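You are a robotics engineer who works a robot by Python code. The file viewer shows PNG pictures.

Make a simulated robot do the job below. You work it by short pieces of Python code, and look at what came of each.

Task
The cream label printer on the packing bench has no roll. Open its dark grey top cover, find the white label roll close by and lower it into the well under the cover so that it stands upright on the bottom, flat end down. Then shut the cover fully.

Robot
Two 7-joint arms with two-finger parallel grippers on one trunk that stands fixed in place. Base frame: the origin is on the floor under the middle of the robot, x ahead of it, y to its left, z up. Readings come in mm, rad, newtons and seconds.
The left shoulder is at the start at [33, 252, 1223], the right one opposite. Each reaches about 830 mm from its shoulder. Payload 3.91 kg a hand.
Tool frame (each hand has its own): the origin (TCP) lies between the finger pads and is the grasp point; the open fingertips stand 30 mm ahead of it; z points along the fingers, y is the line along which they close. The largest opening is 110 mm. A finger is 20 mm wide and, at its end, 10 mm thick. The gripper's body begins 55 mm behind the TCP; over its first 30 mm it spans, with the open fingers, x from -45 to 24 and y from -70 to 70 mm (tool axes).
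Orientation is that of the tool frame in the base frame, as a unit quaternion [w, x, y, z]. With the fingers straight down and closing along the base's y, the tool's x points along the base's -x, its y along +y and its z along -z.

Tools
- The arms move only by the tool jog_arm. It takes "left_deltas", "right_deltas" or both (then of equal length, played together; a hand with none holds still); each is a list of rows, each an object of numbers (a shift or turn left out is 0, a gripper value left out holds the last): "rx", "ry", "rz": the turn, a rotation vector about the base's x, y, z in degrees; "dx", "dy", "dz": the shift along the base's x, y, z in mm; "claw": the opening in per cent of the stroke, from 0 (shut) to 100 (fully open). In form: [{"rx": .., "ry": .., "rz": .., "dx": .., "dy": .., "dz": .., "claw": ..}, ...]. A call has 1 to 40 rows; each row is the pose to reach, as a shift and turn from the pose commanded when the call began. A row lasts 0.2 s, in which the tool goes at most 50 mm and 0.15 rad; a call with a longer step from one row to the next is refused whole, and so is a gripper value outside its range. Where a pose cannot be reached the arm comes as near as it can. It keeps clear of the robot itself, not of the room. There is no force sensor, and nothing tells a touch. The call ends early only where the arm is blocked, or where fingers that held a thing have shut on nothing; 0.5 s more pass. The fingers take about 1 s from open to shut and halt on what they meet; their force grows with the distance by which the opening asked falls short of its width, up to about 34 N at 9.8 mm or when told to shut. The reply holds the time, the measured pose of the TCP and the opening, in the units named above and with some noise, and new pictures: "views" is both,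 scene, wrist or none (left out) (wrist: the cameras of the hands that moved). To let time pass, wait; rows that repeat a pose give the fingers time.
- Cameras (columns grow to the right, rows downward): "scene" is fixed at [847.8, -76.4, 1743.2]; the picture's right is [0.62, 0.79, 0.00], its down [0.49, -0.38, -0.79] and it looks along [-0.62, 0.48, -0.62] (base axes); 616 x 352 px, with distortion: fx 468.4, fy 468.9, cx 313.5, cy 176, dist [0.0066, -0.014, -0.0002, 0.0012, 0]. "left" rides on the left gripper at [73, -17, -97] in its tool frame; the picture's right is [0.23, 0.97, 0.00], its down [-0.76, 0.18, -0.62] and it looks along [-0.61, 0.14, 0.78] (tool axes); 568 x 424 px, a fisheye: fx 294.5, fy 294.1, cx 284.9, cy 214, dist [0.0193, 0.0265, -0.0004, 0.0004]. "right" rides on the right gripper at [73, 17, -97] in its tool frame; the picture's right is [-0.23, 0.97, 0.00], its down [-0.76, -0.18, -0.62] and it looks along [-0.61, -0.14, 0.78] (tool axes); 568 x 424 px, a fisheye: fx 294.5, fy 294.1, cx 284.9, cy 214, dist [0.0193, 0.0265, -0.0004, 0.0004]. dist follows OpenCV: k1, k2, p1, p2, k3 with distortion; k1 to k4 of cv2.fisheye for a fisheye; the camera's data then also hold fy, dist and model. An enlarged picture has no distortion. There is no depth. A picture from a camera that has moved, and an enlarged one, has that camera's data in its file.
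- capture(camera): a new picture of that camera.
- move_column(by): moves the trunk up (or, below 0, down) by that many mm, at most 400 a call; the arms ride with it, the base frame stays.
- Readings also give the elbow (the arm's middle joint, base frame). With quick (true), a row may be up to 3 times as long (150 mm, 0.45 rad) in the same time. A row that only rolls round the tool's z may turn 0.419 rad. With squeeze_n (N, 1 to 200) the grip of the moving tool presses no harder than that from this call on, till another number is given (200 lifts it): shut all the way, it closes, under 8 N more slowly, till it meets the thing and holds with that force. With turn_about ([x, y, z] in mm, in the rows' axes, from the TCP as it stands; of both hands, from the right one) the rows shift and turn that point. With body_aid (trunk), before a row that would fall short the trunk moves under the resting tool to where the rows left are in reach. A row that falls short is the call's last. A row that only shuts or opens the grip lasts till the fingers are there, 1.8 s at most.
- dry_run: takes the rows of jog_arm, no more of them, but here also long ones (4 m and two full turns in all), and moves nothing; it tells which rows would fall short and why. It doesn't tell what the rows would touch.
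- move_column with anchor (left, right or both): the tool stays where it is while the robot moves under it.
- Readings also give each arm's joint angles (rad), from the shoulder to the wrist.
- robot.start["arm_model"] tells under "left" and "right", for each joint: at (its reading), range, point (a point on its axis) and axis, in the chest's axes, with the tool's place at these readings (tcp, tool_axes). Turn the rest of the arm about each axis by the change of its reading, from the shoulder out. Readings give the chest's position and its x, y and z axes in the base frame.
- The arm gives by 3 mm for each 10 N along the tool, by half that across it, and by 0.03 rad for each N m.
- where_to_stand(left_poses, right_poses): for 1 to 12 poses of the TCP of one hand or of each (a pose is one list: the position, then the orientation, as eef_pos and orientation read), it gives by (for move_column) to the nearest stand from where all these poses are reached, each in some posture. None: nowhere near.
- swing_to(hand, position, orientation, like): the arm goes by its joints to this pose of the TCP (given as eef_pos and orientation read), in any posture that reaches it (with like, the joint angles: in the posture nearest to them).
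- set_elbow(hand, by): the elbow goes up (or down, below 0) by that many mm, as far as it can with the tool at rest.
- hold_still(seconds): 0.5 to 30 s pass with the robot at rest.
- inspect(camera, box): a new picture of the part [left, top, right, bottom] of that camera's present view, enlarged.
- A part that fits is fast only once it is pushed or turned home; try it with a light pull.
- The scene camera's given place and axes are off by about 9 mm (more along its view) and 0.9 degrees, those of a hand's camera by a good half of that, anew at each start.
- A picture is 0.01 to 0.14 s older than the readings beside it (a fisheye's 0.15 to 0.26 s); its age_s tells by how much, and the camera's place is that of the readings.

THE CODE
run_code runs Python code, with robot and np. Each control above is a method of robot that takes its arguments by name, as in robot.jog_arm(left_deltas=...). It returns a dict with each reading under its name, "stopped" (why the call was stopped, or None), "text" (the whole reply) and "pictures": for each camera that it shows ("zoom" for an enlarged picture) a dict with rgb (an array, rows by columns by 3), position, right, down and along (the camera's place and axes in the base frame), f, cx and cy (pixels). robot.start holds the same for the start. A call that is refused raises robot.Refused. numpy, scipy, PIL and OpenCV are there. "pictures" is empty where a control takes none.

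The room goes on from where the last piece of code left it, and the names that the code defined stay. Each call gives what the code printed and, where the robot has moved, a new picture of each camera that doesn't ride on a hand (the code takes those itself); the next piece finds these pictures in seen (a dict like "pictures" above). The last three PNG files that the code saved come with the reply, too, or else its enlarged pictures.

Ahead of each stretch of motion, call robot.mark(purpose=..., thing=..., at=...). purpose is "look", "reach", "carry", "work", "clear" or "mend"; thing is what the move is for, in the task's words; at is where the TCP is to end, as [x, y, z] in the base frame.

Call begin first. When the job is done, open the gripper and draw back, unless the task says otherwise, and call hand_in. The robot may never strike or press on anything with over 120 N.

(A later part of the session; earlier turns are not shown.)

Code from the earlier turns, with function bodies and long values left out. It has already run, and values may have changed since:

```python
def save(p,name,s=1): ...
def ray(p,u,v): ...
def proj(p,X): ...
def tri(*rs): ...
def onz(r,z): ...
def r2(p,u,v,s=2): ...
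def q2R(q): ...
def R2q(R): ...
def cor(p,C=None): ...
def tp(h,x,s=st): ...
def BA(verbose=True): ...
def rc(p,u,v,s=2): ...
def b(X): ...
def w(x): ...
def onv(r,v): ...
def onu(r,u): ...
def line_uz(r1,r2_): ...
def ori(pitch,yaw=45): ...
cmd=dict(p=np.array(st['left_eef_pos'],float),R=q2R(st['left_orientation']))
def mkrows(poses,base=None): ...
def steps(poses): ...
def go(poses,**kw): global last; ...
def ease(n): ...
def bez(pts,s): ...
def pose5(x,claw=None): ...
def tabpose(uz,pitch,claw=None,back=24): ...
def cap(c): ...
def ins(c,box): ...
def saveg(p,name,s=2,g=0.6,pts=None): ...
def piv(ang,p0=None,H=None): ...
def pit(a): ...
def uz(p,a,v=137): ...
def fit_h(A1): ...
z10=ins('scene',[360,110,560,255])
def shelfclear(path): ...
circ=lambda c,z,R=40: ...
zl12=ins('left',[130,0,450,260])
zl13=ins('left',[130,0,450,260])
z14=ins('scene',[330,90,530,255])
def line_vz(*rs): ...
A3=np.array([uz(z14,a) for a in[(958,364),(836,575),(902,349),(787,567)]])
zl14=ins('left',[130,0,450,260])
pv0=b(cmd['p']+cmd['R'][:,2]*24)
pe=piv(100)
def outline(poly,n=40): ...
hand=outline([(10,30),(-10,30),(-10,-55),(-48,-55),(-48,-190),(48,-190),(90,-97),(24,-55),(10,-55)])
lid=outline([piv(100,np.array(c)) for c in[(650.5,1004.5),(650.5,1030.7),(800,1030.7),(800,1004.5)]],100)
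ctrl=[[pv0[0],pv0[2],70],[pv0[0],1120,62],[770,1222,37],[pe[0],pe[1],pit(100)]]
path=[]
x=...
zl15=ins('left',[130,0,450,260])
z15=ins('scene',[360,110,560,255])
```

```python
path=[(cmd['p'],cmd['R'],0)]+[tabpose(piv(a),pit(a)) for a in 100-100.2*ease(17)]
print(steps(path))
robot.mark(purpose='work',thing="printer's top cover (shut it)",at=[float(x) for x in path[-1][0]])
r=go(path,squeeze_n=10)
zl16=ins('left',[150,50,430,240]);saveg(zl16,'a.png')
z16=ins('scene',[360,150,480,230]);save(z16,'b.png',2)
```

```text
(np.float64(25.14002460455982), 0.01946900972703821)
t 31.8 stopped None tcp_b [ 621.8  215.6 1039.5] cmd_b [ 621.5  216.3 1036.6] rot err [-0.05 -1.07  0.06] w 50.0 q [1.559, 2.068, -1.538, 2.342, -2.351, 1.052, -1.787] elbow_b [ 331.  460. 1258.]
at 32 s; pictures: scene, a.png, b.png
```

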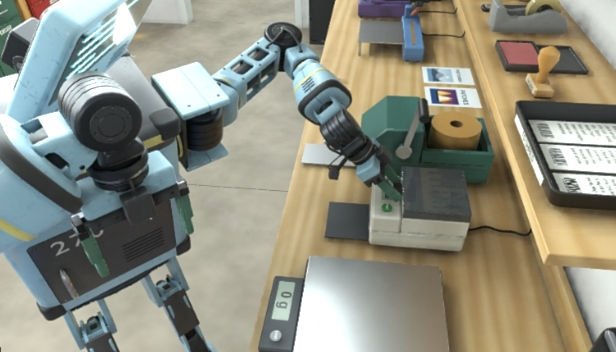

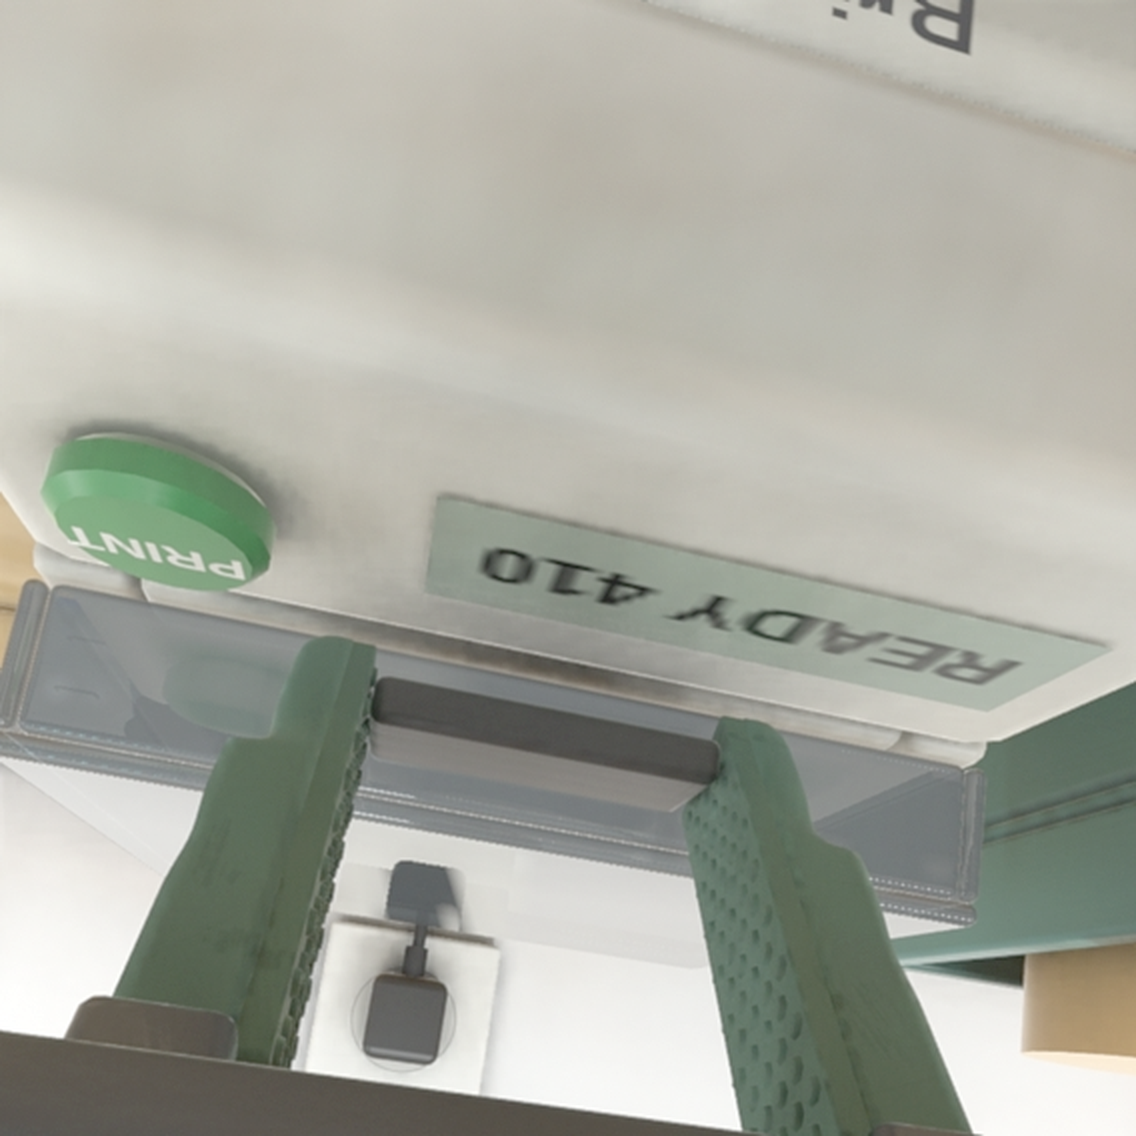

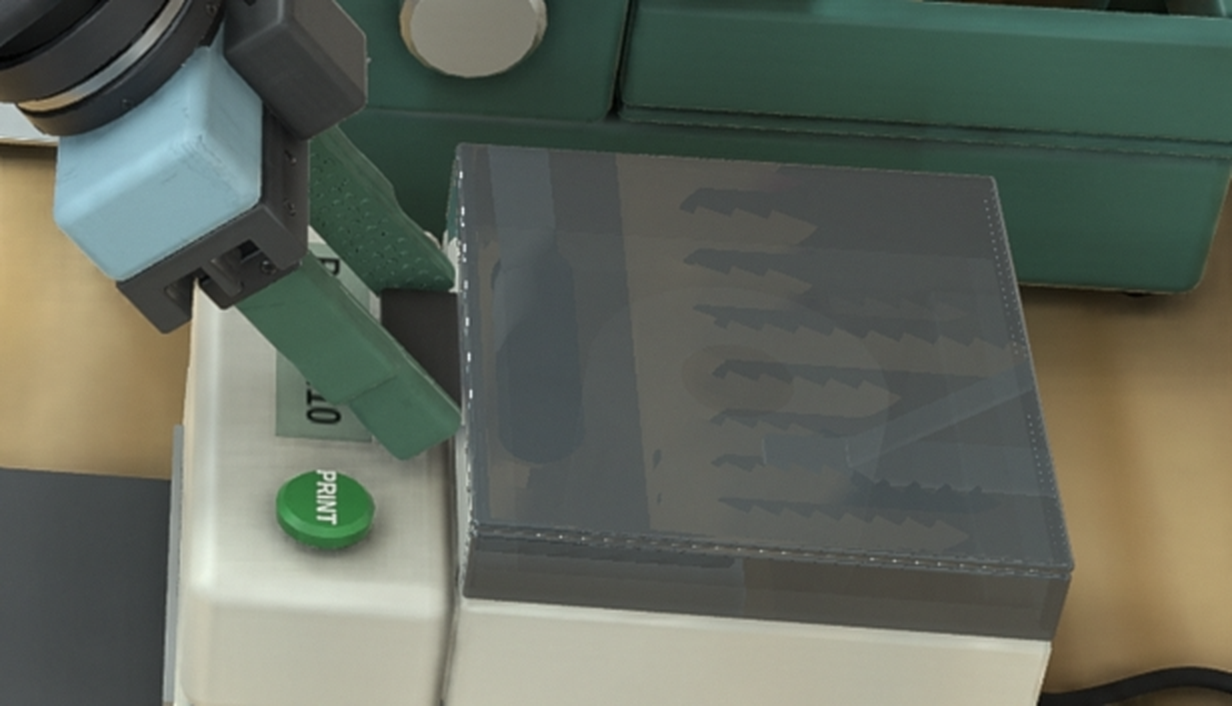

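```python
a0=piv(-0.2);ctrl=[[a0[0],a0[1],50],[a0[0]-25,a0[1]+40,52],[585,1140,64]]
path=[(cmd['p'],cmd['R'],58)]
for s in ease(7):
    x=bez(ctrl,s);path.append(tabpose(x[:2],x[2],58+42*np.clip((s-.2)/.7,0,1)))
print(steps(path))
robot.mark(purpose='clear',thing="printer's top cover",at=[float(x) for x in path[-1][0]])
r=go(path)
z17=ins('scene',[315,150,495,270]);save(z17,'a.png',2)
L2=cap('left');save(L2,'b.png',2)
```

```text
(np.float64(29.328579415764523), 0.061644692721418044)
t 34.3 stopped None tcp_b [ 573.1  215.7 1161.4] cmd_b [ 574.5  216.3 1161.6] rot err [-0.17 -0.08 -0.02] w 110.0 q [1.597, 2.098, -1.019, 2.307, -1.642, 1.496, -2.105] elbow_b [ 316.  462. 1274.]
at 34 s; pictures: scene, a.png, b.png
```

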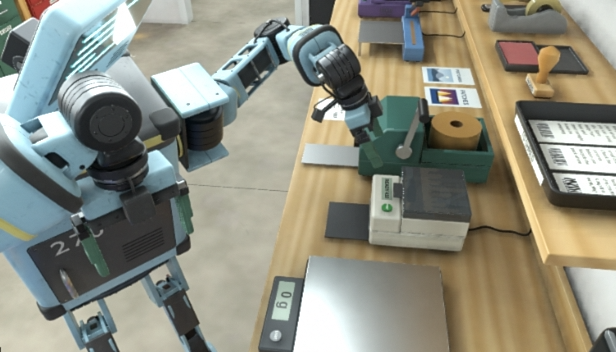

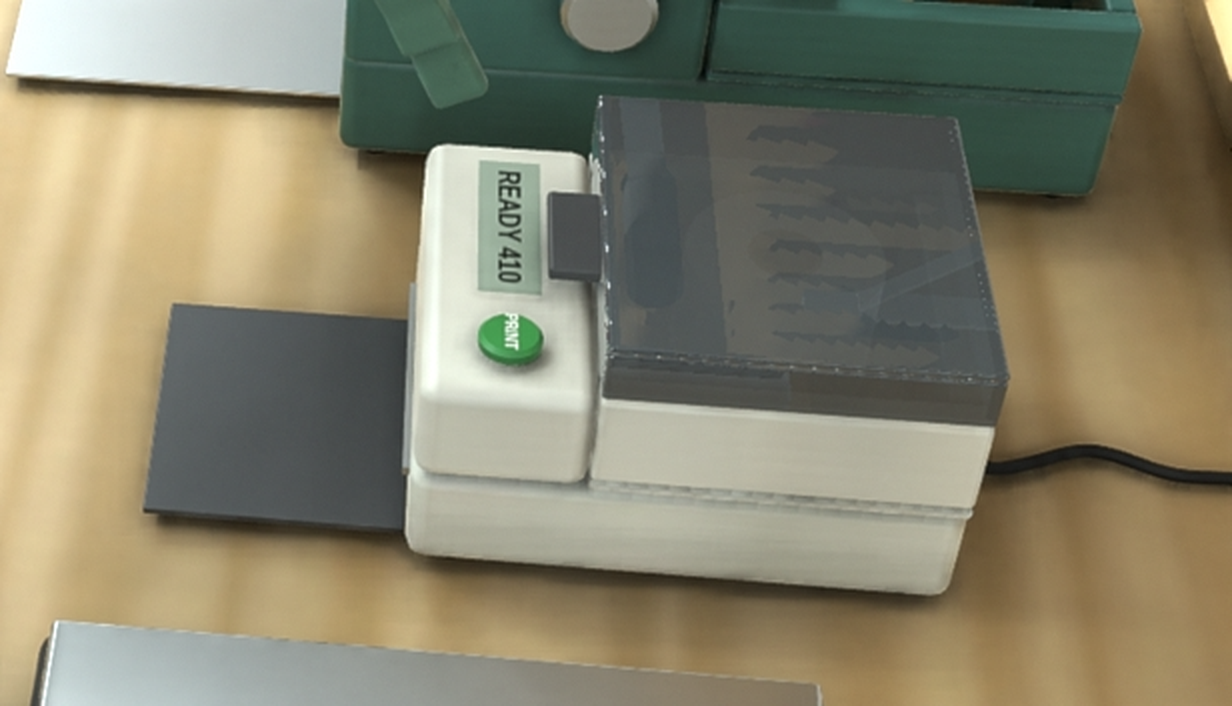

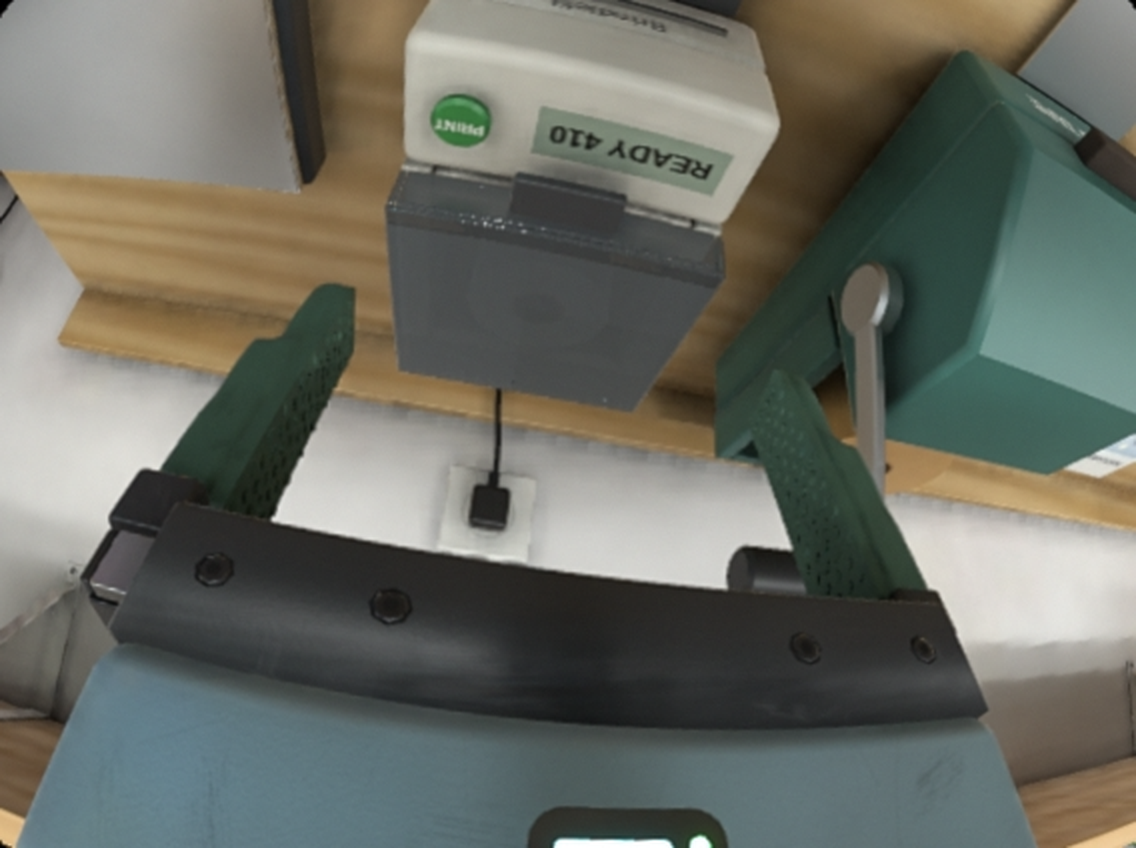

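Request:
hand_in()

```text
Handed in.
```

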